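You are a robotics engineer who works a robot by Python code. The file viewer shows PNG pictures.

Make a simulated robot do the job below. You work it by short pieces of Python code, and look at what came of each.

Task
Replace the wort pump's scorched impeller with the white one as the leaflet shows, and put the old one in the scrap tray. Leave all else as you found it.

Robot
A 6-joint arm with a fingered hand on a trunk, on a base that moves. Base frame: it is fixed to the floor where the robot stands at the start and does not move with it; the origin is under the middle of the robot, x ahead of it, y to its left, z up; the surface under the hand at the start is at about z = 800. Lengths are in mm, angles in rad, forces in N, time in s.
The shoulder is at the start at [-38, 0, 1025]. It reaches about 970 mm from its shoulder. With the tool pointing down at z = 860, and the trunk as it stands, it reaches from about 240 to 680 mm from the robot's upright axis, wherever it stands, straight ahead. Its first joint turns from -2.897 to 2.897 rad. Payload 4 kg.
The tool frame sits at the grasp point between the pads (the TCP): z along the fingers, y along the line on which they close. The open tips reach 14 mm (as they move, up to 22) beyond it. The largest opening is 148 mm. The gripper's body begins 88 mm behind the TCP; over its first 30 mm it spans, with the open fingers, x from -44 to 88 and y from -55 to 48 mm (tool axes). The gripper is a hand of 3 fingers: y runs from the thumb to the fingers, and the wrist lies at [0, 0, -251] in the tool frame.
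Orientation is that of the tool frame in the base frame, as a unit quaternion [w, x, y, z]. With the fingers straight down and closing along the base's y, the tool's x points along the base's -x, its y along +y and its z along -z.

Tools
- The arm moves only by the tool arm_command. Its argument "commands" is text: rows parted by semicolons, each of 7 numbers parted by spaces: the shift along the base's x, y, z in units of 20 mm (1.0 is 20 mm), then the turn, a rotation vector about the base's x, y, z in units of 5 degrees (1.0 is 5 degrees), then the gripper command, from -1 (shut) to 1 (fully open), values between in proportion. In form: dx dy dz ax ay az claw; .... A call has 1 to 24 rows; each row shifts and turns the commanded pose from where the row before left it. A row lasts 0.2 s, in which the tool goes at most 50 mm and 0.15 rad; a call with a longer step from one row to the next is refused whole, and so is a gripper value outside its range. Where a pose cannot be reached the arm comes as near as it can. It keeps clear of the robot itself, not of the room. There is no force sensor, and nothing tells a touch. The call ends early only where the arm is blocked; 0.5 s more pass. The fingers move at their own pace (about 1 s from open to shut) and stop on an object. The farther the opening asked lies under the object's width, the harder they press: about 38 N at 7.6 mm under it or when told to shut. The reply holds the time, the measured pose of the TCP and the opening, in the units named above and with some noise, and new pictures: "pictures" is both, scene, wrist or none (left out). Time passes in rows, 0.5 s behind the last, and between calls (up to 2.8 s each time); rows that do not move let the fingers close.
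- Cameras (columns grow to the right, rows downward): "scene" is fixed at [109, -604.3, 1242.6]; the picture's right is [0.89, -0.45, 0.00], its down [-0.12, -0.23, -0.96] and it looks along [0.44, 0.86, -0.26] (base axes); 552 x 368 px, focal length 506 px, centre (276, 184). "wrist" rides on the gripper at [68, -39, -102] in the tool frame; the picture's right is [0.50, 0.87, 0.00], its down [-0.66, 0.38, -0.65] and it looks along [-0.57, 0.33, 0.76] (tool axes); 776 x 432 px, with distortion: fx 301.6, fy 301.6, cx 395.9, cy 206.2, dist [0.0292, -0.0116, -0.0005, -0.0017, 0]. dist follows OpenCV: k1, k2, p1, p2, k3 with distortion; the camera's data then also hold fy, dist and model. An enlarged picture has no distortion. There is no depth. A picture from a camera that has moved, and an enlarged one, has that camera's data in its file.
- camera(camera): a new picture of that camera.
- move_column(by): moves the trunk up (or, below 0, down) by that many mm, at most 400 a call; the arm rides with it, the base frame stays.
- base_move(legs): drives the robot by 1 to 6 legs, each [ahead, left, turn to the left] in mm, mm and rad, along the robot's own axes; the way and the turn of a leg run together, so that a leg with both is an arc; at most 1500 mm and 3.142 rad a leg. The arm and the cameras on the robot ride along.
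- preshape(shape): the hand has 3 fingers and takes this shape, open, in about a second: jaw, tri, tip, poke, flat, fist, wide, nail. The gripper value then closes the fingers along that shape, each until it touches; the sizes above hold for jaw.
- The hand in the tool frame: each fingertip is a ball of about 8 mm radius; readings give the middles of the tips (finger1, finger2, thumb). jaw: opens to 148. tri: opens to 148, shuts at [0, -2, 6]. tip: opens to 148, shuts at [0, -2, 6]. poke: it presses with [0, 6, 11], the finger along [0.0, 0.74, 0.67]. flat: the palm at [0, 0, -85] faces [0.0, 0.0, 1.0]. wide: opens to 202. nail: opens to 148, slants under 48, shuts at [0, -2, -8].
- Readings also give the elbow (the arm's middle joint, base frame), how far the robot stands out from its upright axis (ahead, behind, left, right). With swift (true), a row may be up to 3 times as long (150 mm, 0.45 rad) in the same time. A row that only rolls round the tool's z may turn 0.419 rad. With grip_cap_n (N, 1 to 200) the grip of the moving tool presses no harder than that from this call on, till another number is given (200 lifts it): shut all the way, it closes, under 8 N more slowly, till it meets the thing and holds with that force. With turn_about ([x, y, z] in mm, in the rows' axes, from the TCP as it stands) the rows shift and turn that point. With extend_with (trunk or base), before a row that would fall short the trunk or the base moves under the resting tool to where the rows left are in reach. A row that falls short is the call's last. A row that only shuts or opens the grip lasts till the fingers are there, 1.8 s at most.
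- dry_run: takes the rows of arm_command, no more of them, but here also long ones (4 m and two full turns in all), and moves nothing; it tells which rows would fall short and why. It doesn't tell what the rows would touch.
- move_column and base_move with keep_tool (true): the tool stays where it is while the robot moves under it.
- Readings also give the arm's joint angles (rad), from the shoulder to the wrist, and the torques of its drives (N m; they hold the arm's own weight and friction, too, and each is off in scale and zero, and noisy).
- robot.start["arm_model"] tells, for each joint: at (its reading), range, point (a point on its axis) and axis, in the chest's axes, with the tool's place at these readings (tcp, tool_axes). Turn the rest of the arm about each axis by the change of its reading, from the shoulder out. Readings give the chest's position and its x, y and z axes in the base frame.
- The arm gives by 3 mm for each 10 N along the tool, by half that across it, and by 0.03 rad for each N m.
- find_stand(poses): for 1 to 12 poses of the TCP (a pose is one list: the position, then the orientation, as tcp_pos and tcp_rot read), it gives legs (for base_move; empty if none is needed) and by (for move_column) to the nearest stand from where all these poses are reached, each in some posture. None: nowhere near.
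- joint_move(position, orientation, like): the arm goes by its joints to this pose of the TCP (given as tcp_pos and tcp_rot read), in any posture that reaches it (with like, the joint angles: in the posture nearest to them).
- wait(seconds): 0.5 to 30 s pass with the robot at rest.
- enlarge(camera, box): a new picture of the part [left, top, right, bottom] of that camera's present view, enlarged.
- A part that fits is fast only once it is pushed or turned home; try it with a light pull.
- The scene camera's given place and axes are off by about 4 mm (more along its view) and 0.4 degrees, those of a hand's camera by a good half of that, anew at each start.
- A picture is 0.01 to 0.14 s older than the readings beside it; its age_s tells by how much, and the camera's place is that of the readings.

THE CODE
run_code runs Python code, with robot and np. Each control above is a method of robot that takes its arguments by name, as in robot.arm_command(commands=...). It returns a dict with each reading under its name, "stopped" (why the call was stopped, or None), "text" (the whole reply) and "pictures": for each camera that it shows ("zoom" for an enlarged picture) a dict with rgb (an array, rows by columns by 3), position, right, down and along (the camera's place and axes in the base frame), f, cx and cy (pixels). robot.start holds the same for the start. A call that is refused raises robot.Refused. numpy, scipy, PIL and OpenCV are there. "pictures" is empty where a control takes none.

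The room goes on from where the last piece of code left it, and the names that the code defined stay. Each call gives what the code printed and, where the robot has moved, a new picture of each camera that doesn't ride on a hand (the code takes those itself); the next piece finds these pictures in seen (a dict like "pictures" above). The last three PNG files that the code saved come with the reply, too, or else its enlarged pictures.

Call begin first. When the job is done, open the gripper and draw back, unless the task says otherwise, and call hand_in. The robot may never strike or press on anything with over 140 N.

Request:
begin()

```text
The code runs in /workdir/runs/start0.
clock: 0.0
tcp_pos: [456.0, -202.7, 1099.9]
tcp_rot: [0.0, 0.001, 1.0, 0.0]
grip_width: 147.8
shape: jaw
fingertips: [[70.7, 41.1, 6.0], [-70.9, 41.4, 4.8], [0.3, -82.0, 6.1]]
joint angles: [0.445, 0.244, 0.0, 1.265, 0.082, 1.461, -2.018]
joint torques: [1.19, -16.19, 0.51, -8.21, 0.0, -0.02, -0.08]
elbow: [139.3, -56.2, 1348.8]
trunk travel left (down, up): [-175.0, 142.0]
robot x, y, heading: [-2.2, 1.8, 0.001]
stands out: [539.0, 313.0, 331.0, 293.0]
chest position: [-68.0, 0.6, 1030.0]
chest axes: [[0.9823, 0.0, -0.1875], [0.0, 1.0, 0.0], [0.1875, 0.0, 0.9823]]
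at 0 s; pictures: scene
```

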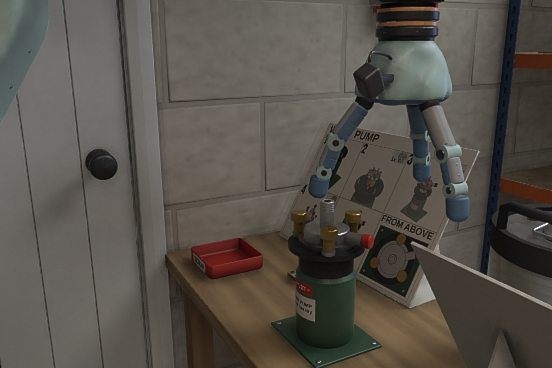

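```python
print(robot.start.keys())
print(robot.start['arm_model'])
from PIL import Image
def save(p,name):
    Image.fromarray(p['rgb']).save(name)
r=robot.camera(camera='wrist')
print(r['text'])
p=r['pictures']['wrist']; print({k:v for k,v in p.items() if k!='rgb'})
save(p,'w.png')
r=robot.enlarge(camera='scene',box=[280,110,480,320]); save(r['pictures']['zoom'],'z1.png')
r=robot.enlarge(camera='scene',box=[260,180,400,368]); save(r['pictures']['zoom'],'z2.png')
```

```text
dict_keys(['stopped', 'text', 'clock', 'tcp_pos', 'tcp_rot', 'grip_width', 'shape', 'fingertips', 'joint angles', 'joint torques', 'elbow', 'trunk travel left (down, up)', 'robot x, y, heading', 'stands out', 'chest position', 'chest axes', 'pictures', 'arm_model'])
{'at': [0.44523, 0.24487, 0.0, 1.26571, 0.08133, 1.46067, -2.01812], 'range': [[-2.86234, 2.86234], [-1.46608, 2.05949], [0.0, 0.0], [0.03491, 2.56563], [-2.86234, 2.86234], [-2.00713, 2.00713], [-3.00197, 3.00197]], 'point': [[30.0, 0.0, -167.5], [30.0, 0.0, 0.0], [54.6, -11.7, 109.0], [145.2, -55.0, 354.0], [242.8, -101.5, 398.6], [454.5, -202.6, 412.7], [467.6, -202.6, 344.0]], 'axis': [[0.0, 0.0, -1.0], [0.4307, 0.9025, 0.0], [0.0, 0.0, 0.0], [0.4307, 0.9025, 0.0], [0.9009, -0.4299, 0.0601], [0.4248, 0.9016, 0.0812], [0.1875, 0.0001, -0.9823]], 'slides': [False, False, False, False, False, False, False], 'tcp': [501.5, -202.6, 166.5], 'tool_axes': [[-0.9823, -0.0001, -0.1875], [-0.0001, 1.0, 0.0001], [0.1875, 0.0001, -0.9823]]}
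taken
{'position': array([ 387.3, -242.5, 1201.2]), 'right': array([-5.011e-01,  8.654e-01,  2.000e-04]), 'down': array([0.6561, 0.3798, 0.6521]), 'along': array([ 0.5643,  0.3268, -0.7581]), 'f': 301.6, 'cx': 395.9, 'cy': 206.2, 'fy': 301.6, 'dist': array([ 0.0292, -0.0116, -0.0005, -0.0017,  0.    ]), 'model': 'radial', 'age_s': 0.048}
at 0 s; pictures: w.png, z1.png, z2.png
```

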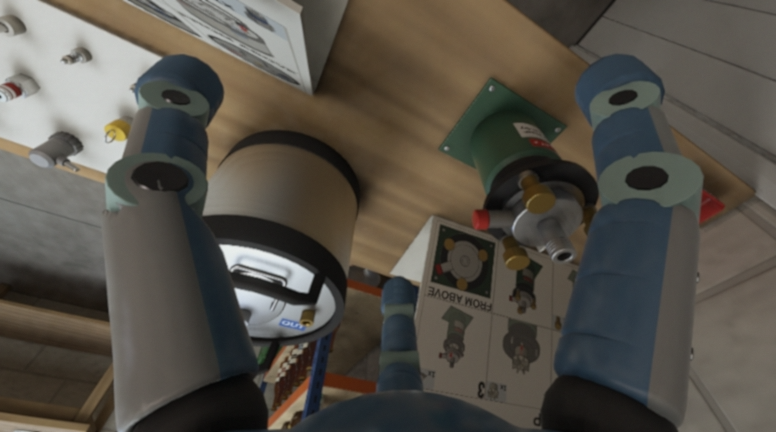

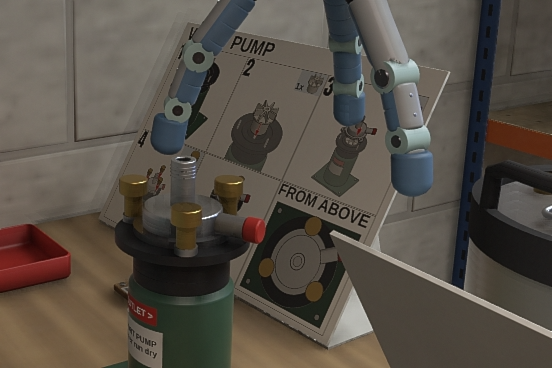

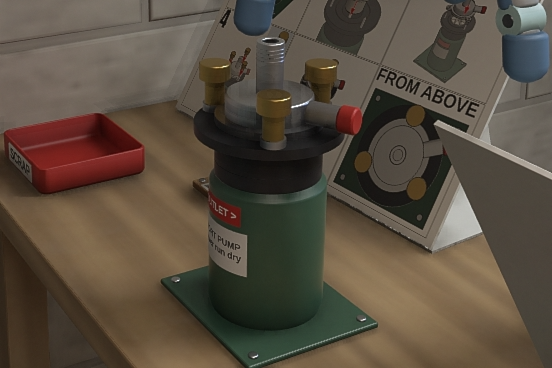

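```python
import cv2, time
from scipy.spatial.transform import Rotation as Rot
def q2R(q): return Rot.from_quat([q[1],q[2],q[3],q[0]]).as_matrix()
def R2q(R):
    q=Rot.from_matrix(R).as_quat(); return [q[3],q[0],q[1],q[2]]
def ray(p,u,v):
    if 'dist' in p and p['dist'] is not None:
        K=np.array([[p['f'],0,p['cx']],[0,p.get('fy',p['f']),p['cy']],[0,0,1.]])
        x,y=cv2.undistortPoints(np.array([[[u,v]]],float),K,np.array(p['dist'],float))[0,0]
    else:
        x,y=(u-p['cx'])/p['f'],(v-p['cy'])/p['f']
    d=np.array(p['along'])+x*np.array(p['right'])+y*np.array(p['down'])
    return np.array(p['position'],float),d/np.linalg.norm(d)
def onz(p,u,v,z):
    o,d=ray(p,u,v); return o+d*(z-o[2])/d[2]
def proj(p,X):
    X=np.atleast_2d(np.array(X,float))-np.array(p['position'])
    c=np.stack([X@p['right'],X@p['down'],X@p['along']],1)
    x,y=c[:,0]/c[:,2],c[:,1]/c[:,2]
    if 'dist' in p and p['dist'] is not None:
        k1,k2,p1,p2,k3=p['dist']; r2=x*x+y*y
        f=1+k1*r2+k2*r2**2+k3*r2**3
        x,y=x*f+2*p1*x*y+p2*(r2+2*x*x), y*f+p1*(r2+2*y*y)+2*p2*x*y
    return np.stack([p['cx']+p['f']*x,p['cy']+p.get('fy',p['f'])*y],1)
def tri(*obs):
    A=np.zeros((3,3));b=np.zeros(3);rs=[]
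    for p,u,v in obs:
        o,d=ray(p,u,v);M=np.eye(3)-np.outer(d,d);A+=M;b+=M@o;rs.append((o,d))
    X=np.linalg.solve(A,b)
    return X,[round(float(np.linalg.norm(np.cross(X-o,d))),1) for o,d in rs]
np.set_printoptions(precision=3,suppress=True)
W0=p; S0=robot.start['pictures']['scene']
print('inlet top',tri((W0,563,255),(S0,329,199)))
print('red cap',tri((W0,480,219),(S0,368,241)))
for uv in [(492,78),(565,126),(441,150)]: print(onz(W0,*uv,803))
for uv in [(271,323),(319,366),(382,345)]: print(onz(S0,*uv,803))
print('tray',onz(S0,213,278,800),onz(S0,262,268,800),onz(S0,193,260,800))
print('leaflet',onz(S0,411,308,800),onz(S0,435,300,800),onz(W0,432,215,800))
print('white board',onz(W0,60,80,800),onz(W0,314,94,800))
print('keg',onz(W0,280,135,800))
print(robot.enlarge(camera='wrist',box=[400,200,600,432])['text'])
```

```text
inlet top (array([ 490.113,  -20.659, 1032.185]), [1.8, 1.8])
red cap (array([529.141, -63.436, 975.352]), [2.5, 2.5])
[436.807 -72.626 803.   ]
[435.344  60.957 803.   ]
[553.632 -67.964 803.   ]
[439.206  60.968 803.   ]
[448.4   -73.915 803.   ]
[561.649 -72.803 803.   ]
tray [414.403 268.57  800.   ] [520.915 266.706 800.   ] [406.507 370.609 800.   ]
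leaflet [682.158  -1.458 800.   ] [740.592   1.215 800.   ] [671.465  -2.831 800.   ]
white board [ 716.534 -543.629  800.   ] [ 570.798 -261.205  800.   ]
keg [ 652.248 -283.1    800.   ]
1.90 times; it has an f, cx and cy of its own
at 0 s; pictures: 005_zoom.png
```

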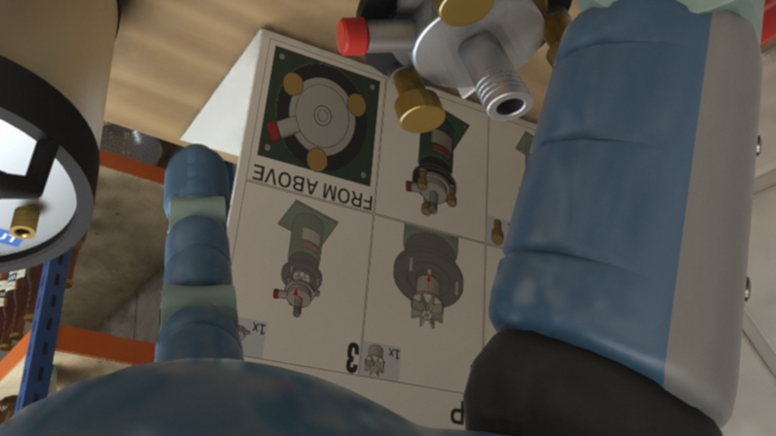

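```python
ST={'r':robot.start,'claw':1.0}
def upd(r):
    if 'tcp_pos' in r: ST['r']=r
    return r
def cur():
    r=ST['r']; return np.array(r['tcp_pos'],float),q2R(r['tcp_rot'])
ST['cmd']=cur()
def rows_to(p0,R0,p1,R1,claw,step=30,astep=0.12,nmin=1):
    dp=np.array(p1,float)-p0; rv=Rot.from_matrix(R1@R0.T).as_rotvec()
    n=int(max(nmin,np.ceil(np.linalg.norm(dp)/step),np.ceil(np.linalg.norm(rv)/astep)))
    return [list(dp/n/20)+list(np.degrees(rv)/n/5)+[claw] for i in range(n)]
def fmt(rows): return '; '.join(' '.join('%.5f'%v for v in r) for r in rows)
def send(rows,**kw):
    for i in range(0,len(rows),24):
        r=upd(robot.arm_command(commands=fmt(rows[i:i+24]),**kw))
        if r['stopped']: 
            print('STOPPED',r['stopped']); ST['cmd']=cur(); ST['stop']=True; return r
    ST['stop']=False
    return r
def goto(p1=None,R1=None,claw=None,step=30,astep=0.12,frm='cmd',quiet=False,**kw):
    p0,R0=ST['cmd'] if frm=='cmd' else cur()
    if p1 is None:p1=p0
    if R1 is None:R1=R0
    if claw is None: claw=ST['claw']
    ST['claw']=claw
    r=send(rows_to(p0,R0,p1,R1,claw,step,astep),**kw)
    if not ST['stop']: ST['cmd']=(np.array(p1,float),R1)
    if not quiet: rep()
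    return r
def rep():
    r=ST['r'];p,R=cur();pc,Rc=ST['cmd']
    print('t',r['clock'],'pos',p,'err',p-pc,'roterr',np.degrees(Rot.from_matrix(R@Rc.T).as_rotvec()).round(2),'w',r['grip_width'],'q',r['joint angles'])
RD=np.diag([-1.,1,-1])
def Rz(deg): return Rot.from_euler('z',deg,degrees=True).as_matrix()
def Ry(deg): return Rot.from_euler('y',deg,degrees=True).as_matrix()
def Rx(deg): return Rot.from_euler('x',deg,degrees=True).as_matrix()
def down(yaw): return Rz(yaw)@RD
def wrist(name=None):
    p=robot.camera(camera='wrist')['pictures']['wrist']
    if name: save(p,name)
    return p
def zoom(cam,box,name=None):
    p=robot.enlarge(camera=cam,box=[int(b) for b in box])['pictures']['zoom']
    if name: save(p,name)
    return p
def dry(p1,R1):
    p0,R0=ST['cmd']
    print(robot.dry_run(commands=fmt(rows_to(p0,R0,p1,R1,ST['claw'],100,0.4)))['text'])
dry([456,-202,1200],down(0))
goto([456,-202,1180],down(0))
W1=wrist('w.png')
```

```text
every row is in reach
fingertips at the last pose, as now bent (base frame): [[385.0, -161.0, 1194.0], [527.0, -161.0, 1194.0], [456.0, -284.0, 1194.0]]
t 1.1 pos [ 456.1 -202.5 1181.2] err [ 0.1 -0.5  1.2] roterr [ 0.    0.   -0.11] w 147.8 q [0.459, 0.281, 0.0, 0.976, 0.084, 1.714, -2.011]
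at 1 s; pictures: scene, w.png
```

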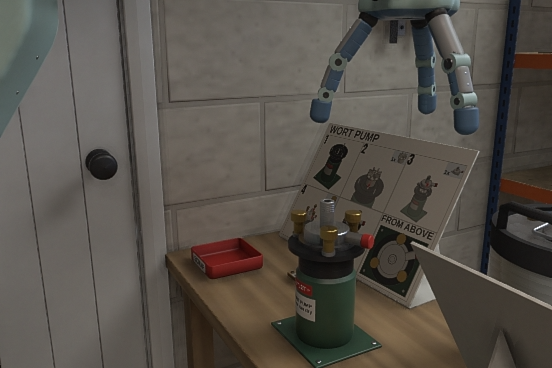

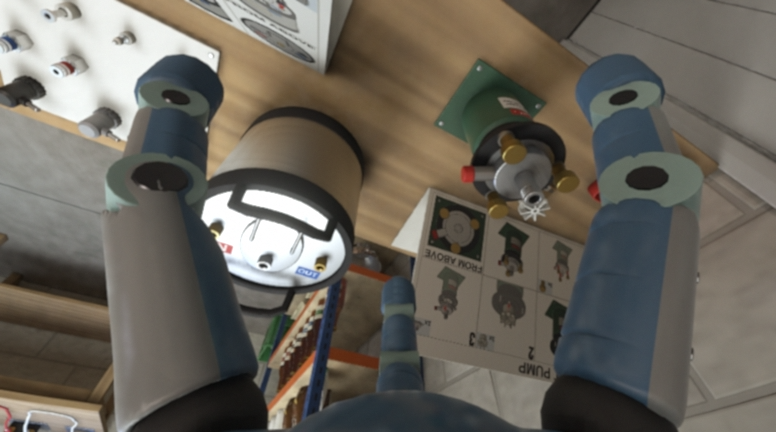

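```python
zoom('scene',[310,120,410,210],'z1.png');zoom('scene',[380,140,480,230],'z2.png');zoom('scene',[275,180,440,310],'z3.png')
```

```text
at 1 s; pictures: z1.png, z2.png, z3.png
```

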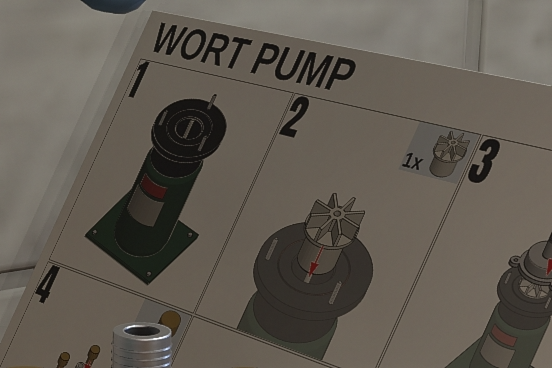

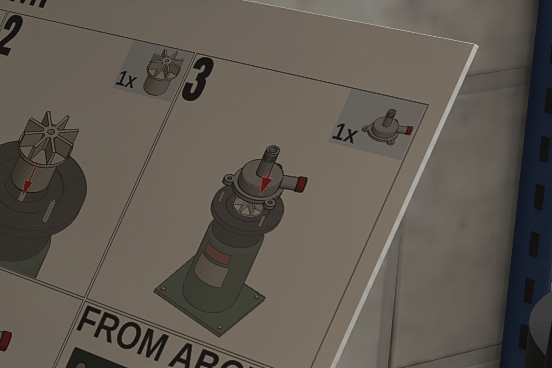

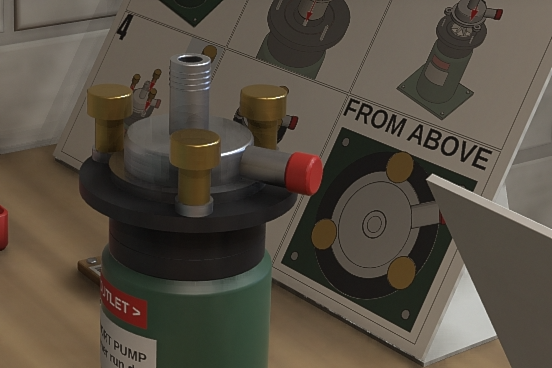

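```python
goto([520,110,1170],down(-30))
W2=wrist('w.png')
```

```text
t 3.7 pos [ 521.4  110.6 1170.4] err [1.4 0.6 0.4] roterr [-0.42 -0.24  0.2 ] w 147.8 q [-0.232, 0.398, 0.0, 0.792, -0.051, 1.766, -0.831]
at 4 s; pictures: scene, w.png
```

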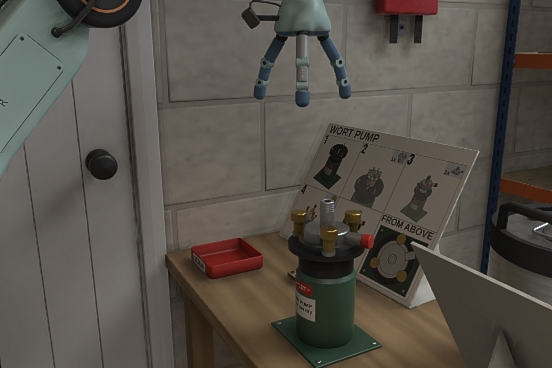

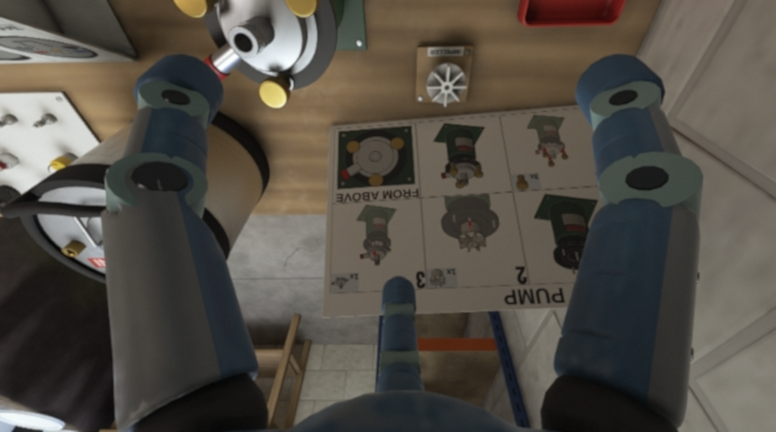

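```python
def zr(box,name):
    p=zoom('wrist',box); Image.fromarray(p['rgb'][::-1,::-1]).save(name); return p
Za=zr([480,100,600,200],'z1.png');Zb=zr([330,110,510,210],'z2.png');Zc=zr([390,35,510,115],'z3.png')
```

```text
at 4 s; pictures: z1.png, z2.png, z3.png
```

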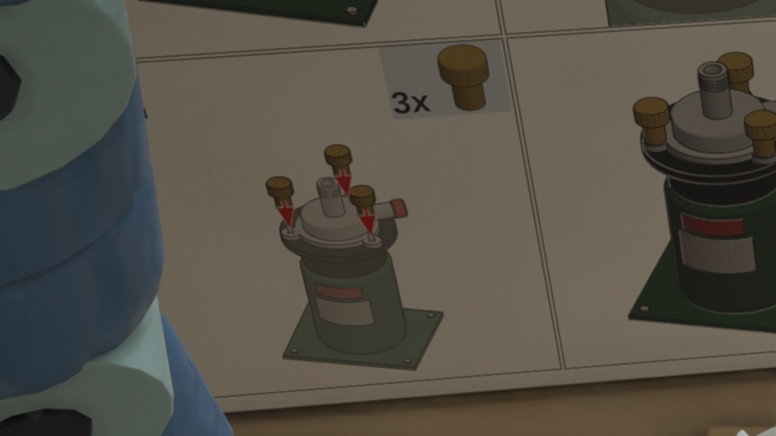

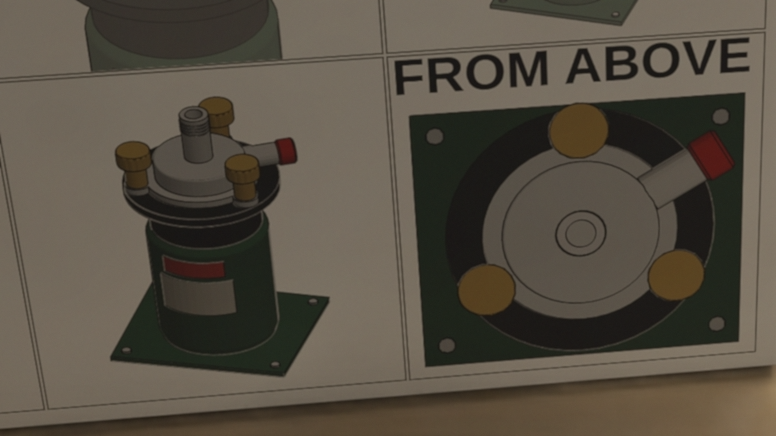

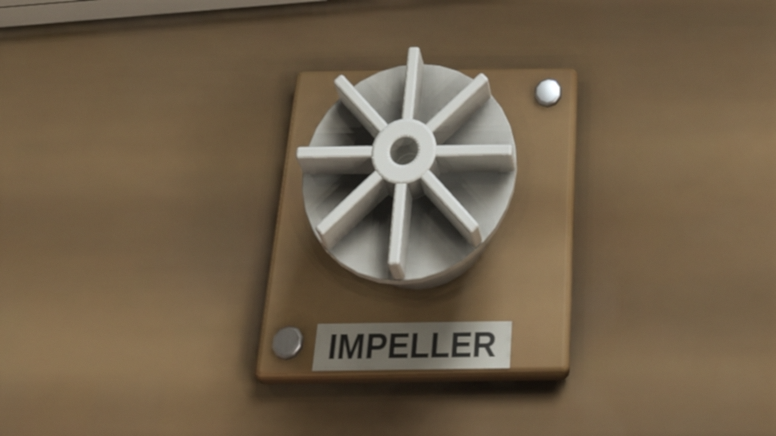

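```python
zr([410,190,530,290],'z1.png');zr([325,195,435,295],'z2.png');zr([510,180,620,280],'z3.png')
```

```text
at 4 s; pictures: z1.png, z2.png, z3.png
```

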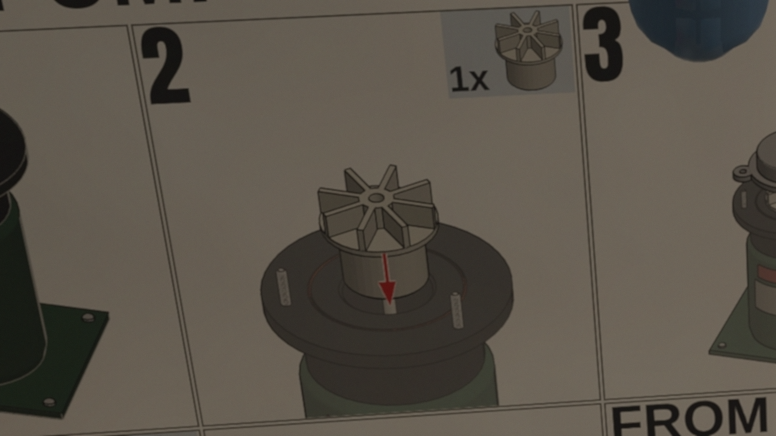

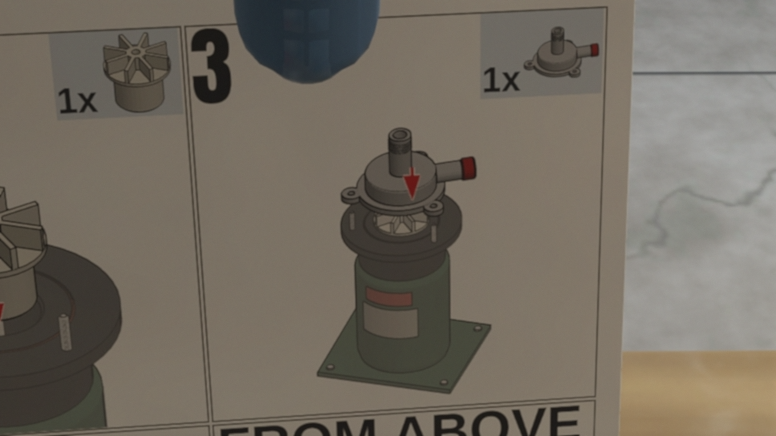

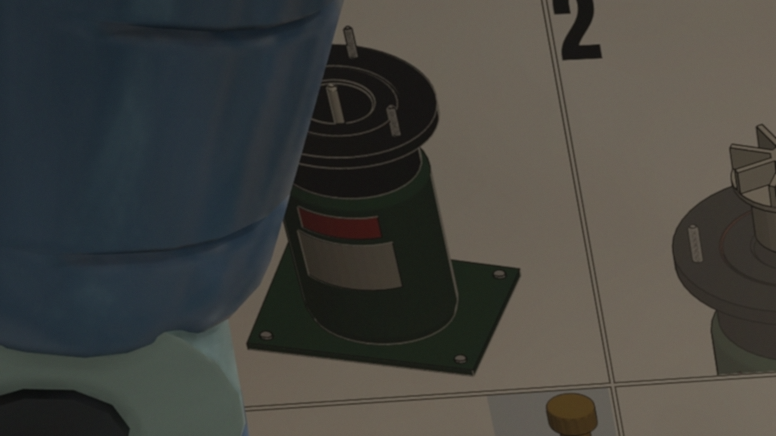

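```python
V=[]
goto([470,-15,1120],down(-30)); V.append(wrist('w1.png'))
zoom('wrist',[300,40,500,240],'z1.png')
goto([490,-15,1120],down(30)); V.append(wrist('w2.png'))
```

```text
t 5.2 pos [ 470.5  -16.6 1120.7] err [ 0.5 -1.6  0.7] roterr [ 0.02 -0.36  0.09] w 147.8 q [0.035, 0.148, 0.0, 1.328, 0.005, 1.473, -1.086]
t 7.4 pos [ 490.3  -14.  1120.4] err [0.3 1.  0.4] roterr [-0.14  0.08  0.27] w 147.8 q [0.031, 0.215, 0.0, 1.23, 0.005, 1.511, -2.131]
at 7 s; pictures: scene, w1.png, z1.png, w2.png
```

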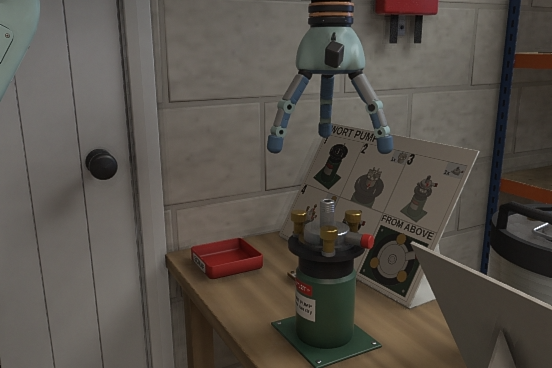

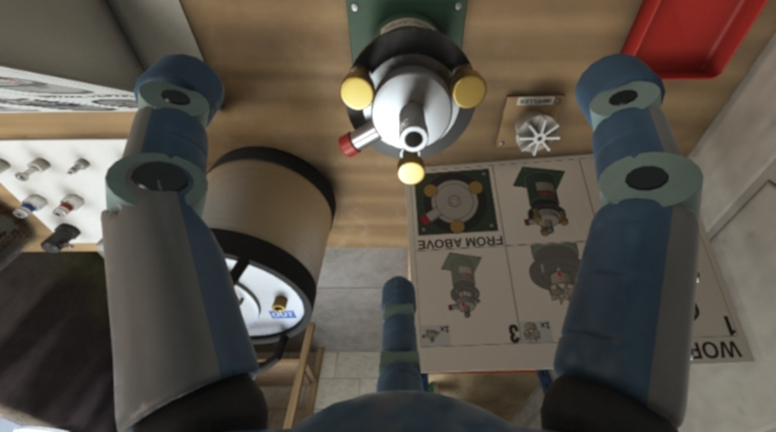

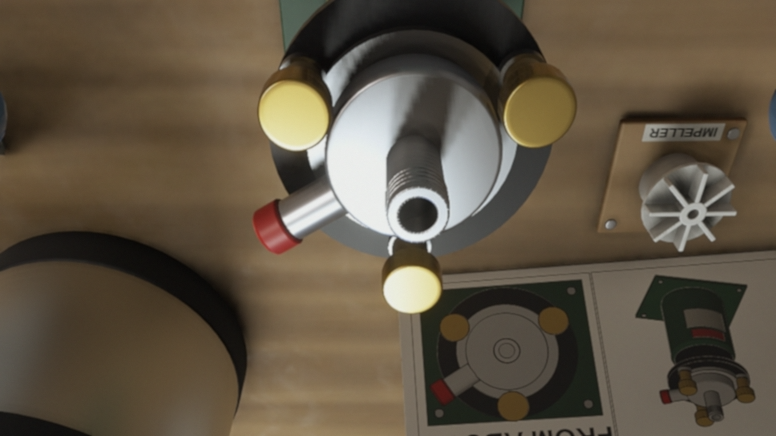

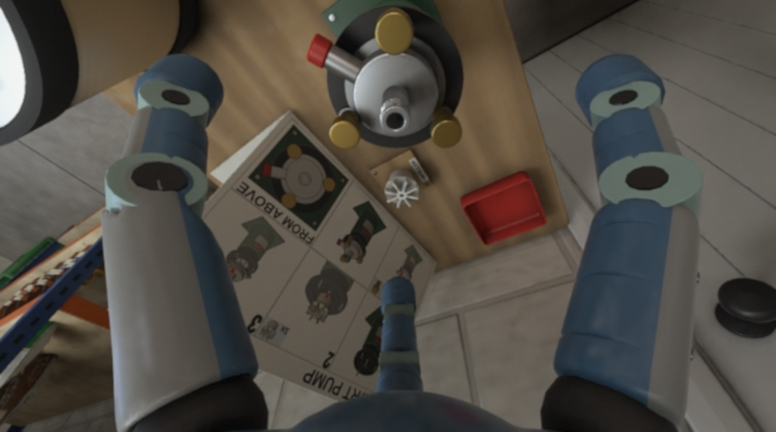

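```python
def zat(X,half=60,name=None):
    # zoom about the projection of a world point
    p,R=cur()
    c=camdata(p,R)
    u,v=proj(c,X)[0]
    hw=half*776/432
    u=min(max(u,hw),776-hw); v=min(max(v,half),432-half)
    z=zoom('wrist',[u-hw,v-half,u+hw,v+half],name)
    z['tcp']=(p,R)
    return z
CP=np.array([68,-39,-102.])
p0,R0=np.array(robot.start['tcp_pos']),q2R(robot.start['tcp_rot'])
CR=R0.T@np.stack([W0['right'],W0['down'],W0['along']],1)
CP=R0.T@(W0['position']-p0); print(CP,CR)
def camdata(p,R):
    M=R@CR
    return dict(position=p+R@CP,right=M[:,0],down=M[:,1],along=M[:,2],f=301.6,fy=301.6,cx=395.9,cy=206.2,dist=W0['dist'])
C=np.array([493,-18,1005.])
ZV=[]
for yaw in [60,0,-60,-120,-180,-240]:
    goto([492,-18,1075],down(yaw),astep=0.14)
    upd(robot.wait(seconds=0.5))
    ZV.append(zat(C,95))
def montage(ims,name,cols=2):
    ims=[i['rgb'] if isinstance(i,dict) else i for i in ims]
    h=max(i.shape[0] for i in ims);w=max(i.shape[1] for i in ims)
    rows=-(-len(ims)//cols);M=np.zeros((rows*h,cols*w,3),np.uint8)
    for k,i in enumerate(ims): M[k//cols*h:k//cols*h+i.shape[0],k%cols*w:k%cols*w+i.shape[1]]=i
    Image.fromarray(M).save(name)
montage(ZV,'m.png')
print([z['rgb'].shape for z in ZV]); print({k:v for k,v in ZV[0].items() if k!='rgb'})
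```

```text
[  68.62   -39.937 -101.3  ] [[ 0.503 -0.655 -0.564]
 [ 0.864  0.381  0.328]
 [-0.    -0.652  0.758]]
t 8.6 pos [ 490.7  -18.  1075.4] err [-1.3  0.   0.4] roterr [-0.07  0.36  0.41] w 147.8 q [0.037, 0.222, 0.0, 1.349, 0.005, 1.388, -2.66]
t 11.0 pos [ 490.9  -18.3 1075.7] err [-1.1 -0.3  0.7] roterr [ 0.   -0.11  0.  ] w 147.8 q [0.038, 0.218, 0.0, 1.354, 0.009, 1.379, -1.611]
t 13.4 pos [ 489.9  -19.  1075.9] err [-2.1 -1.   0.9] roterr [-0.26  0.02 -0.16] w 147.8 q [0.037, 0.218, 0.0, 1.353, 0.003, 1.381, -0.557]
t 15.8 pos [ 490.1  -18.7 1075.8] err [-1.9 -0.7  0.8] roterr [ 0.16 -0.04  0.1 ] w 147.8 q [0.04, 0.218, 0.0, 1.353, 0.01, 1.381, 0.483]
t 18.2 pos [ 490.1  -19.  1075.8] err [-1.9 -1.   0.8] roterr [ 0.23  0.   -0.11] w 147.8 q [0.04, 0.218, 0.0, 1.351, 0.009, 1.382, 1.531]
t 20.6 pos [ 490.3  -19.1 1075.8] err [-1.7 -1.1  0.8] roterr [ 0.2  -0.11 -0.1 ] w 147.8 q [0.04, 0.218, 0.0, 1.353, 0.01, 1.381, 2.578]
[(436, 776, 3), (436, 776, 3), (436, 776, 3), (436, 776, 3), (436, 776, 3), (436, 776, 3)]
{'position': array([ 490. ,  -97.8, 1177.9]), 'right': array([-1.   , -0.001,  0.001]), 'down': array([-0.   ,  0.757,  0.653]), 'along': array([-0.001,  0.653, -0.757]), 'f': 692.0, 'cx': 396.7, 'cy': 413.8, 'age_s': 0.051, 'tcp': (array([ 490.8,  -18.2, 1075.6]), array([[-0.501, -0.865, -0.003],
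       [-0.865,  0.501, -0.002],
       [ 0.003,  0.002, -1.   ]]))}
at 21 s; pictures: scene, m.png
```

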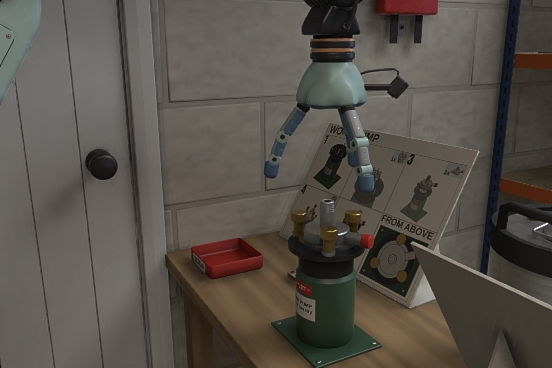

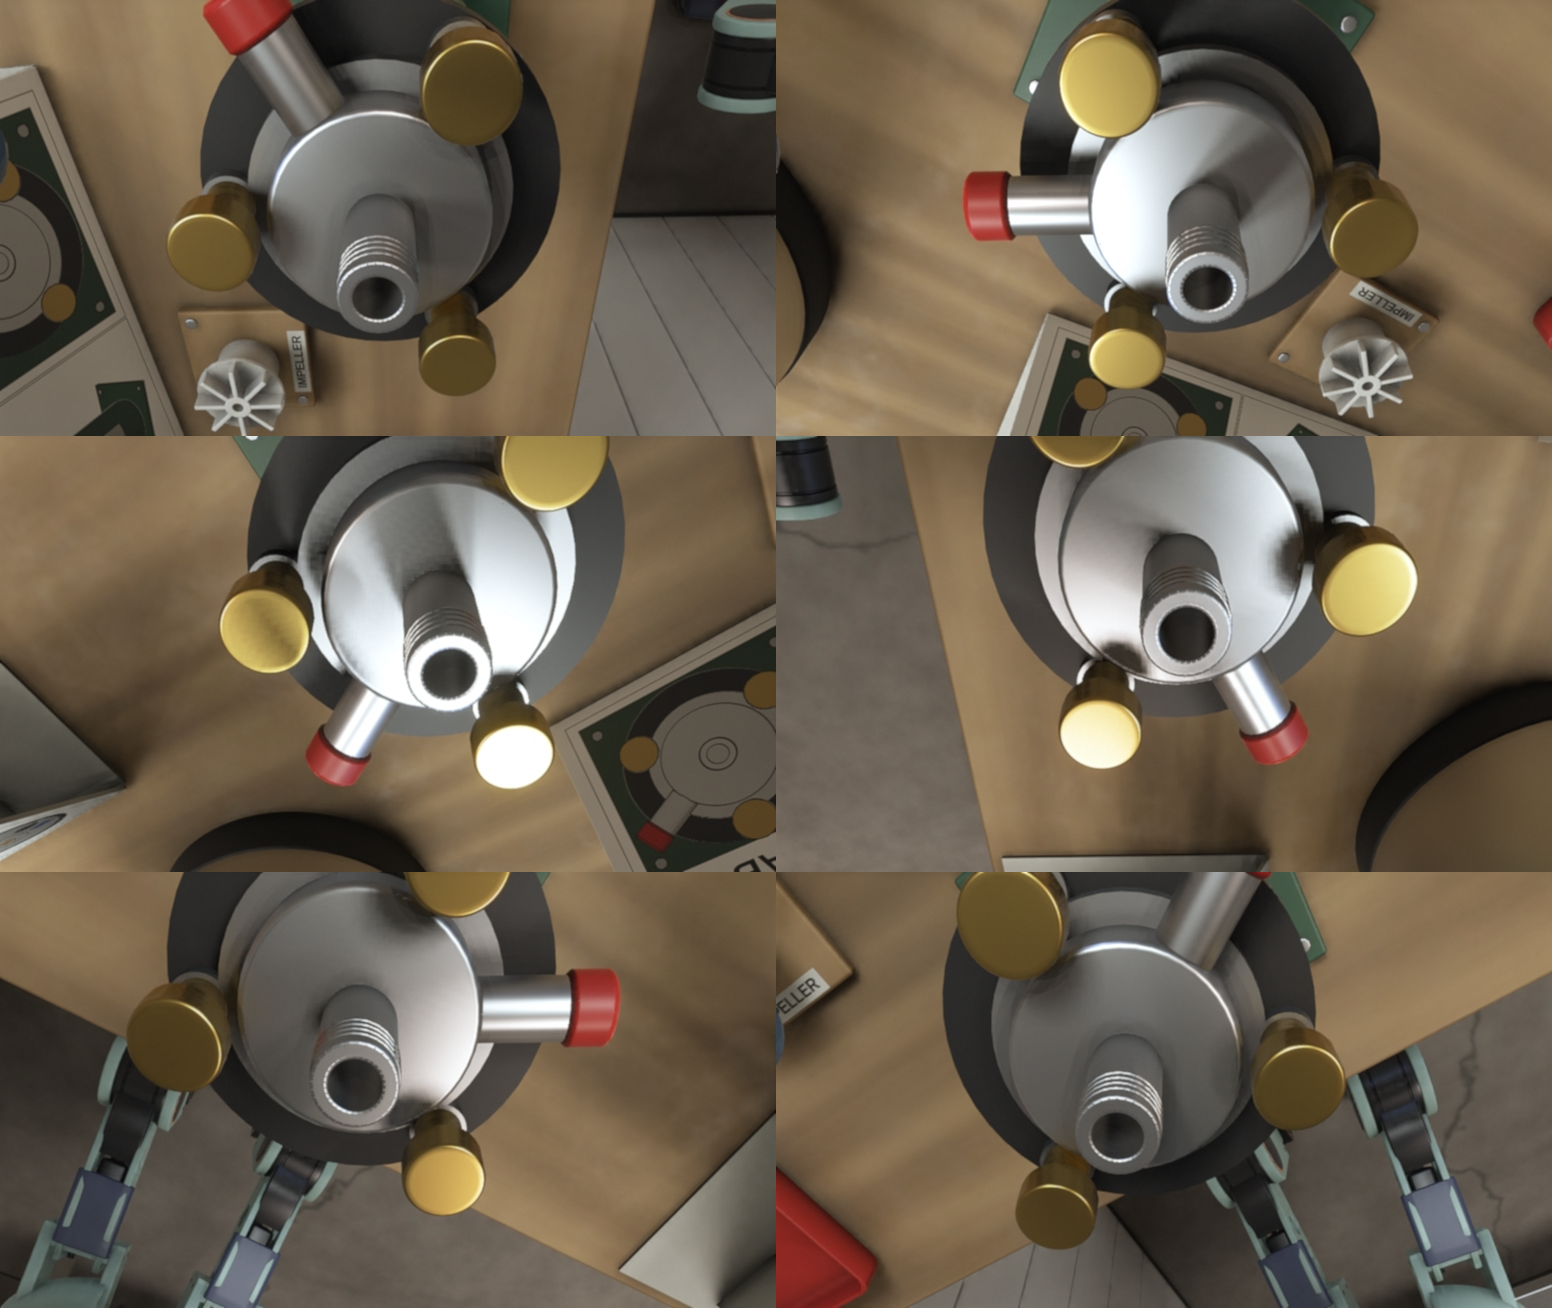

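```python
from scipy.optimize import least_squares
obs={'I':{0:(377,293),1:(1208,288),2:(448,671),3:(1186,633),4:(355,1085),5:(1118,1138)},
'A':{0:(210,250),1:(1126,357),2:(513,756),3:(1369,591),5:(1011,926)},
'B':{0:(472,94),1:(1109,88),2:(264,630),3:(1100,735),4:(444,1180),5:(1298,1087)},
'C':{0:(457,364),1:(1373,238),4:(175,1045),5:(1056,1216)},
'N':{0:(238,407),1:(1368,386)}}
O={k:[(ZV[i],u-776*(i%2),v-436*(i//2)) for i,(u,v) in o.items()] for k,o in obs.items()}
O['N'].append((Zc,775-404,435-151))
for k in O: print(k,tri(*O[k]))
def corr(p,x):
    # x: camera-frame shift(3), rotvec(3)
    M=np.stack([p['right'],p['down'],p['along']],1)
    q=dict(p); q['position']=np.array(p['position'])+M@x[:3]
    M=M@Rot.from_rotvec(x[3:6]).as_matrix()
    q['right'],q['down'],q['along']=M.T
    return q
keys=list(O)
def res(x):
    r=list(x[:3]/2.0)+list(x[3:6]/0.004)
    for j,k in enumerate(keys):
        for p,u,v in O[k]:
            r+=list((proj(corr(p,x[:6]),x[6+3*j:9+3*j])[0]-[u,v])/1.5)
    return r
x0=np.r_[np.zeros(6),np.concatenate([tri(*O[k])[0] for k in keys])]
s=least_squares(res,x0); print(s.x[:6],np.round(s.fun,1))
for j,k in enumerate(keys): print(k,s.x[6+3*j:9+3*j])
XC=s.x[:6]
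for z in ZV:
    p,R=z['tcp'];print(R.T@(z['position']-p), R.T@z['along'])
```

```text
I (array([ 497.031,   -5.192, 1024.714]), [2.3, 2.2, 1.9, 1.4, 1.4, 1.8])
A (array([544.34 ,  -4.305, 999.58 ]), [1.7, 1.5, 1.7, 1.9, 1.9])
B (array([474.353, -46.625, 999.412]), [2.8, 2.1, 1.7, 1.4, 1.3, 1.9])
C (array([472.078,  35.378, 998.486]), [1.7, 2.5, 1.4, 2.0])
N (array([588.746, 178.724, 852.277]), [1.4, 0.7, 0.9])
[-1.446 -1.319 -0.964 -0.003 -0.001 -0.002] [-0.7 -0.7 -0.5 -0.7 -0.3 -0.5 -1.2  2.1 -0.5 -3.2 -0.4  0.8  1.2 -1.5
  1.1  0.7 -0.1  1.  -0.4  0.5 -0.5 -0.8 -0.7  0.5  1.  -1.   0.8  0.6
 -2.8  0.4 -0.3 -3.1  0.5  1.1  1.6 -2.4  1.1  0.8  0.6  3.2 -1.6  0.3
 -0.1 -1.9  1.1 -0.2 -1.3  2.   0.5  0.  -0.1 -0.1  0.   0.2]
I [ 497.141   -4.982 1022.397]
A [545.398  -4.551 997.086]
B [474.121 -47.002 996.904]
C [472.653  36.685 996.174]
N [588.827 176.376 853.716]
[  69.623  -39.021 -102.137] [-0.567  0.327  0.756]
[  67.153  -39.027 -102.013] [-0.564  0.325  0.759]
[  68.01   -38.158 -101.615] [-0.566  0.326  0.757]
[  68.188  -38.646 -101.286] [-0.567  0.328  0.755]
[  68.858  -39.222 -101.579] [-0.564  0.324  0.759]
[  69.275  -40.161 -100.86 ] [-0.565  0.325  0.758]
at 21 s; pictures: none, as the robot has not moved
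```

```python
PC=np.array([497.3,-5.0])
goto([497,-5,1090],down(-90),astep=0.14)
r=upd(robot.preshape(shape='tri')); print(r['text'])
for c in [0,-0.4,-0.7,-1]:
    r=goto(claw=c); r=upd(robot.wait(seconds=0.5)); print(c,r['grip_width'],r['fingertips'])
    if c==-0.7:
        Zh=zoom('scene',[270,70,390,210],'z2.png'); wrist('w.png')
Zs=zoom('scene',[278,190,378,270],'z1.png')
print({k:v for k,v in Zs.items() if k!='rgb'})
```

```text
t 25.3 pos [ 496.8   -3.8 1090.1] err [-0.2  1.2  0.1] roterr [ 0.08 -0.24  0.08] w 147.8 q [0.01, 0.232, 0.0, 1.29, 0.003, 1.428, -0.012]
clock: 26.2
tcp_pos: [496.5, -3.7, 1090.0]
tcp_rot: [0.001, 0.708, 0.706, 0.002]
grip_width: 147.8
shape: tri
fingertips: [[70.7, 41.1, 6.0], [-70.9, 41.4, 4.8], [0.3, -82.0, 6.1]]
joint angles: [0.01, 0.23, 0.0, 1.292, 0.003, 1.428, -0.009]
joint torques: [0.13, -16.22, 0.47, -8.08, 0.06, -0.01, -0.07]
elbow: [149.7, -0.9, 1350.8]
trunk travel left (down, up): [-175.0, 142.0]
robot x, y, heading: [-2.2, 1.8, 0.001]
stands out: [550.0, 313.0, 331.0, 260.0]
chest position: [-68.0, 0.6, 1030.0]
chest axes: [[0.9823, 0.0, -0.1875], [0.0, 1.0, 0.0], [0.1875, 0.0, 0.9823]]
t 28.2 pos [ 496.5   -3.7 1090. ] err [-0.5  1.3  0. ] roterr [ 0.08 -0.24 -0.16] w 72.8 q [0.01, 0.23, 0.0, 1.292, 0.003, 1.428, -0.009]
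0 73.2 [[39.2, 22.6, 4.8], [-38.7, 21.7, 5.8], [0.6, -45.3, 6.3]]
t 29.8 pos [ 496.5   -3.7 1090. ] err [-0.5  1.3  0. ] roterr [ 0.08 -0.24 -0.16] w 43.0 q [0.01, 0.23, 0.0, 1.292, 0.003, 1.428, -0.009]
-0.4 43.5 [[26.4, 15.3, 6.4], [-25.9, 14.6, 6.3], [-0.1, -30.2, 6.2]]
t 31.5 pos [ 496.5   -3.7 1090. ] err [-0.5  1.3  0. ] roterr [ 0.08 -0.24 -0.16] w 21.8 q [0.01, 0.23, 0.0, 1.292, 0.003, 1.428, -0.009]
-0.7 22.3 [[16.7, 9.6, 5.6], [-15.8, 10.3, 5.6], [-0.2, -18.6, 6.4]]
t 33.3 pos [ 496.5   -3.7 1090. ] err [-0.5  1.3  0. ] roterr [ 0.08 -0.24 -0.16] w 0.0 q [0.01, 0.23, 0.0, 1.292, 0.003, 1.428, -0.009]
-1 0.0 [[4.0, 5.0, 6.6], [-5.5, 4.2, 5.6], [0.0, -4.3, 4.9]]
{'position': array([ 109. , -604.3, 1242.6]), 'right': array([ 0.891, -0.455,  0.   ]), 'down': array([-0.119, -0.234, -0.965]), 'along': array([ 0.439,  0.859, -0.263]), 'f': 2325.5, 'cx': 36.8, 'cy': -27.6, 'age_s': 0.051}
at 34 s; pictures: scene, z2.png, w.png, z1.png
```

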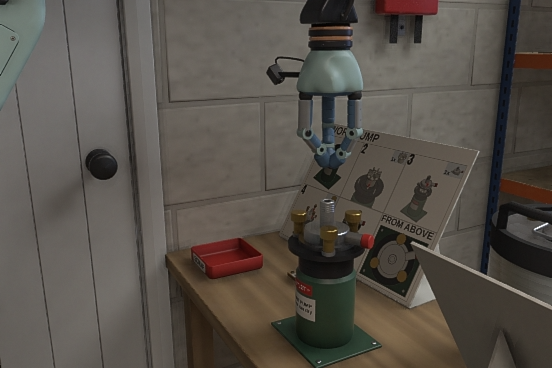

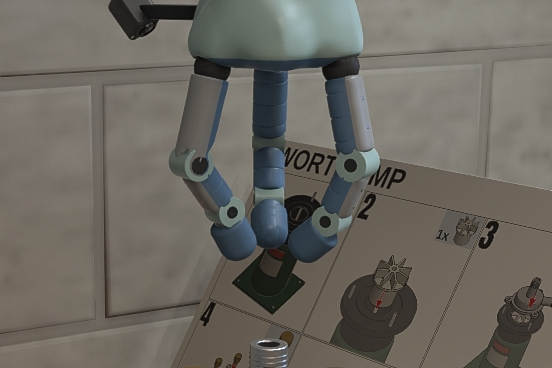

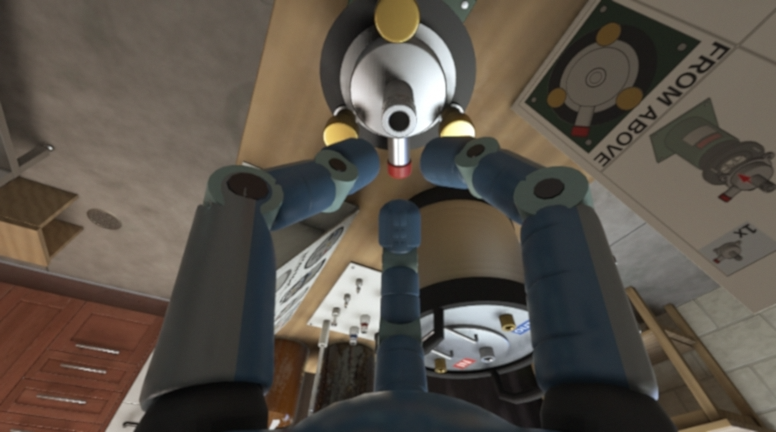

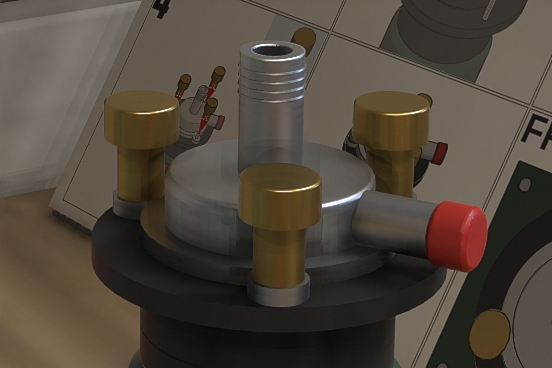

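```python
NUT={k:PC+48*np.array([np.cos(a),np.sin(a)]) for k,a in zip('ABC',np.radians([0.7,-119.3,120.7]))}
print(NUT)
def zon(p,u,v,xy,r=0):
    # height where ray meets the near side of a cylinder (or nearest to the axis)
    o,d=ray(p,u,v); h=np.linalg.norm(d[:2]); t=(xy-o[:2])@d[:2]/h**2 - r/h
    X=o+t*d; lat=np.cross(np.r_[d[:2]/h,0],np.r_[xy-o[:2],0])[2]
    return round(X[2],1),round(lat,1)
print('inlet top',zon(Zs,272,50,PC), 'edges',zon(Zs,238,110,PC),zon(Zs,305,110,PC))
B=NUT['B']
print('B top',zon(Zs,280,176,B),'edges',zon(Zs,238,200,B),zon(Zs,322,200,B),'head bottom',zon(Zs,280,231,B,12))
print('B stem',zon(Zs,253,260,B),zon(Zs,306,260,B),'stem bottom',zon(Zs,280,289,B,8),'ear bottom',zon(Zs,280,307,B,9), zon(Zs,247,290,B),zon(Zs,311,290,B))
print('A top',zon(Zs,391,101,NUT['A']),'C top',zon(Zs,141,100,NUT['C']))
print('cover',zon(Zs,165,185,PC),zon(Zs,376,185,PC),'cover top',zon(Zs,270,138,PC,-32),'rim',zon(Zs,140,228,PC),'flange',zon(Zs,92,250,PC),zon(Zs,448,250,PC))
print('flange top',zon(Zs,270,308,PC,55),zon(Zs,270,331,PC,55))
```

```text
{'A': array([545.296,  -4.414]), 'B': array([473.81 , -46.859]), 'C': array([472.794,  36.273])}
inlet top (np.float64(1023.3), np.float64(1.6)) edges (np.float64(1002.8), np.float64(-8.7)) (np.float64(1003.6), np.float64(12.7))
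B top (np.float64(998.3), np.float64(1.9)) edges (np.float64(990.1), np.float64(-10.5)) (np.float64(991.2), np.float64(14.8)) head bottom (np.float64(985.3), np.float64(2.4))
B stem (np.float64(970.8), np.float64(-5.5)) (np.float64(971.5), np.float64(10.6)) stem bottom (np.float64(965.0), np.float64(2.9)) ear bottom (np.float64(959.5), np.float64(3.1)) (np.float64(960.8), np.float64(-7.1)) (np.float64(961.8), np.float64(12.4))
A top (np.float64(998.8), np.float64(1.4)) C top (np.float64(998.0), np.float64(1.8))
cover (np.float64(976.7), np.float64(-31.8)) (np.float64(979.5), np.float64(36.2)) cover top (np.float64(982.5), np.float64(1.8)) rim (np.float64(961.8), np.float64(-39.8)) flange (np.float64(954.3), np.float64(-55.4)) (np.float64(959.3), np.float64(60.0))
flange top (np.float64(958.2), np.float64(3.3)) (np.float64(950.7), np.float64(3.5))
at 34 s; pictures: none, as the robot has not moved
```

```python
def cw(w): return float(np.clip(w/74-1,-1,1))
def meas(n=3):
    ps=[];Rs=[];T=[];F=[]
    for i in range(n):
        r=upd(robot.wait(seconds=0.5)); ps.append(r['tcp_pos']);Rs.append(q2R(r['tcp_rot']));T.append(r['joint torques']);F.append(r['fingertips'])
    ST['T']=np.mean(T,0);ST['F']=np.mean(F,0)
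    return np.mean(ps,0),Rot.from_matrix(np.array(Rs)).mean().as_matrix()
def fine(p,R,tol=0.4,it=4,gain=0.9,axes=(1,1,1)):
    p=np.array(p,float)
    for i in range(it):
        pm,Rm=meas(2); e=(p-pm)*np.array(axes); er=Rot.from_matrix(R@Rm.T).as_rotvec()
        if np.abs(e).max()<tol and np.abs(er).max()<0.006: break
        pc,Rc=ST['cmd']
        goto(pc+gain*e,Rot.from_rotvec(er*0.6).as_matrix()@Rc,quiet=True)
    else: pm,Rm=meas(2)
    print('fine',pm,'e',pm-p,'rot',np.degrees(Rot.from_matrix(Rm@R.T).as_rotvec()).round(2),'cmd-off',ST['cmd'][0]-p)
    return pm,Rm
def rel(dp=(0,0,0),dyaw=0,**kw):
    pc,Rc=ST['cmd']; return goto(pc+np.array(dp,float),Rz(dyaw)@Rc,**kw)
Y0=-29.3
goto([*NUT['B'],1050],down(Y0),claw=cw(44))
goto([*NUT['B'],1022],down(Y0),step=10)
fine([*NUT['B'],1022],down(Y0))
zat([*NUT['B'],997],70,'z1.png')
rel([0,0,-23],step=6)
fine([*NUT['B'],998.5],down(Y0))
zat([*NUT['B'],997],70,'z2.png')
zoom('scene',[278,170,378,270],'z3.png')
```

```text
t 36.0 pos [ 474.6  -47.5 1052.1] err [ 0.79  -0.641  2.1  ] roterr [0.03 0.11 0.12] w 44.4 q [0.105, 0.185, 0.0, 1.475, 0.021, 1.295, -1.168]
t 37.0 pos [ 473.8  -46.3 1023.3] err [-0.01   0.559  1.3  ] roterr [ 0.03  0.11 -0.02] w 44.4 q [0.103, 0.201, 0.0, 1.532, 0.021, 1.22, -1.166]
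fine [ 474.4   -47.5  1021.95] e [ 0.59  -0.641 -0.05 ] rot [-0.11  0.03 -0.02] cmd-off [-0.145 -0.079 -1.755]
t 45.1 pos [473.6 -46.9 998.5] err [-0.064  0.038  1.255] roterr [-0.38  0.1  -0.08] w 44.4 q [0.101, 0.216, 0.0, 1.581, 0.021, 1.157, -1.164]
fine [474.1 -47.1 998.2] e [ 0.29  -0.241 -0.3  ] rot [-0.11  0.03 -0.02] cmd-off [-0.145 -0.079 -1.255]
at 46 s; pictures: scene, z1.png, z2.png, z3.png
```

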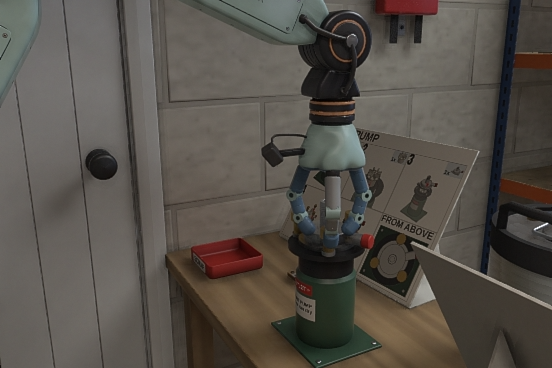

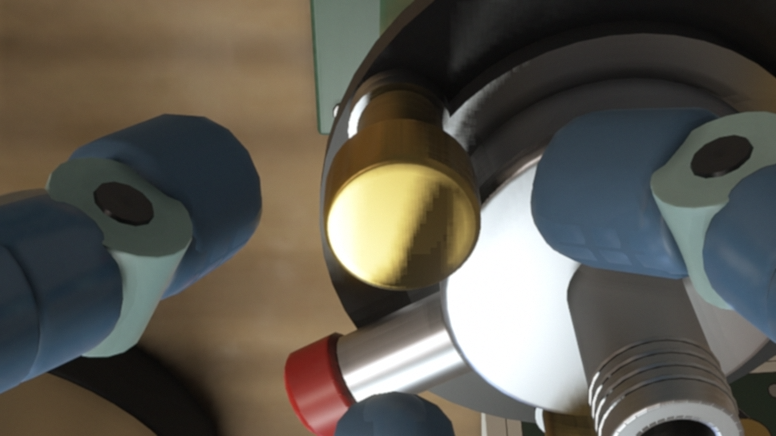

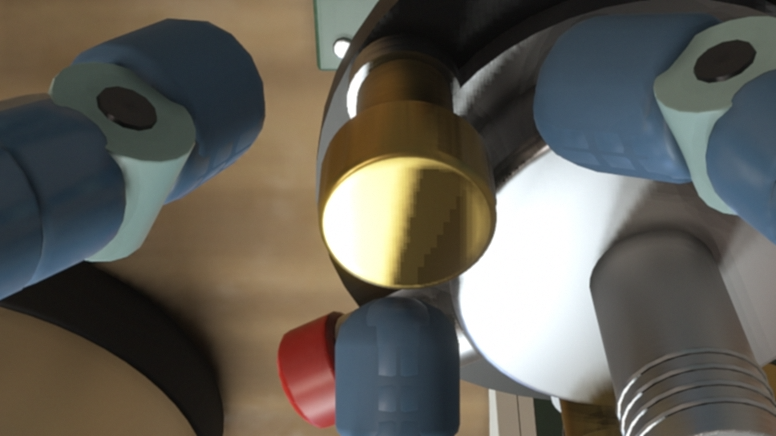

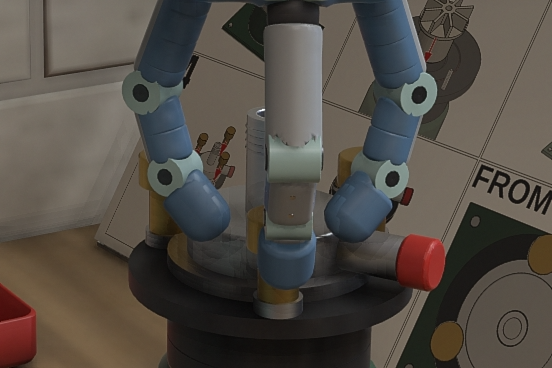

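```python
def circ(c,r,n=72):
    a=np.linspace(0,2*np.pi,n,endpoint=False); return np.array(c,float)+r*np.stack([np.cos(a),np.sin(a),0*a],1)
def overlay(p,circles,name=None,cor=True,pts=()):
    q=corr(p,XC) if cor else p
    im=np.ascontiguousarray(p['rgb'].copy())
    for c,r in circles:
        for u,v in proj(q,circ(c,r,48)): cv2.circle(im,(int(round(u*16)),int(round(v*16))),16,(255,0,255),-1,cv2.LINE_AA,4)
    for X in pts:
        u,v=proj(q,X)[0]; cv2.drawMarker(im,(int(round(u)),int(round(v))),(0,255,0),cv2.MARKER_CROSS,12,1)
    if name: Image.fromarray(im).save(name)
    return im
z=zat([*NUT['B'],997],50)
pm,Rm=meas(3);T0=ST['T'].copy();print(pm,T0)
overlay(z,[([*NUT['B'],997],12.5),([*NUT['B'],985],12.5),([*NUT['B'],964],9.5)],'z1.png',pts=[pm])
rel([0,0.7,0])
goto(claw=-1,grip_cap_n=10)
pm,Rm=meas(3);print(pm,ST['T'],ST['F'],ST['r']['grip_width'])
z=zat([*NUT['B'],997],50)
overlay(z,[([*NUT['B'],997],12.5)],'z2.png',pts=[pm]);
```

```text
[474.1 -47.1 998.2] [  0.433 -15.773   0.597  -7.727   0.023   0.     -0.07 ]
t 48.1 pos [472.8 -47.  999.2] err [-0.864 -0.762  1.955] roterr [-0.27  0.07 -0.19] w 44.4 q [0.099, 0.216, 0.0, 1.581, 0.019, 1.155, -1.162]
t 49.6 pos [472.6 -47.5 999.2] err [-1.064 -1.262  1.955] roterr [-0.3  -0.04 -0.08] w 20.0 q [0.099, 0.216, 0.0, 1.583, 0.019, 1.155, -1.162]
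[472.6 -47.5 999. ] [ -0.393 -16.24    0.613  -8.267   0.37   -0.22   -0.087] [[ 14.8   8.6   5.5]
 [-16.3   9.4   5.9]
 [  1.2 -16.8   5.9]] 20.7
at 51 s; pictures: scene, z1.png, z2.png
```

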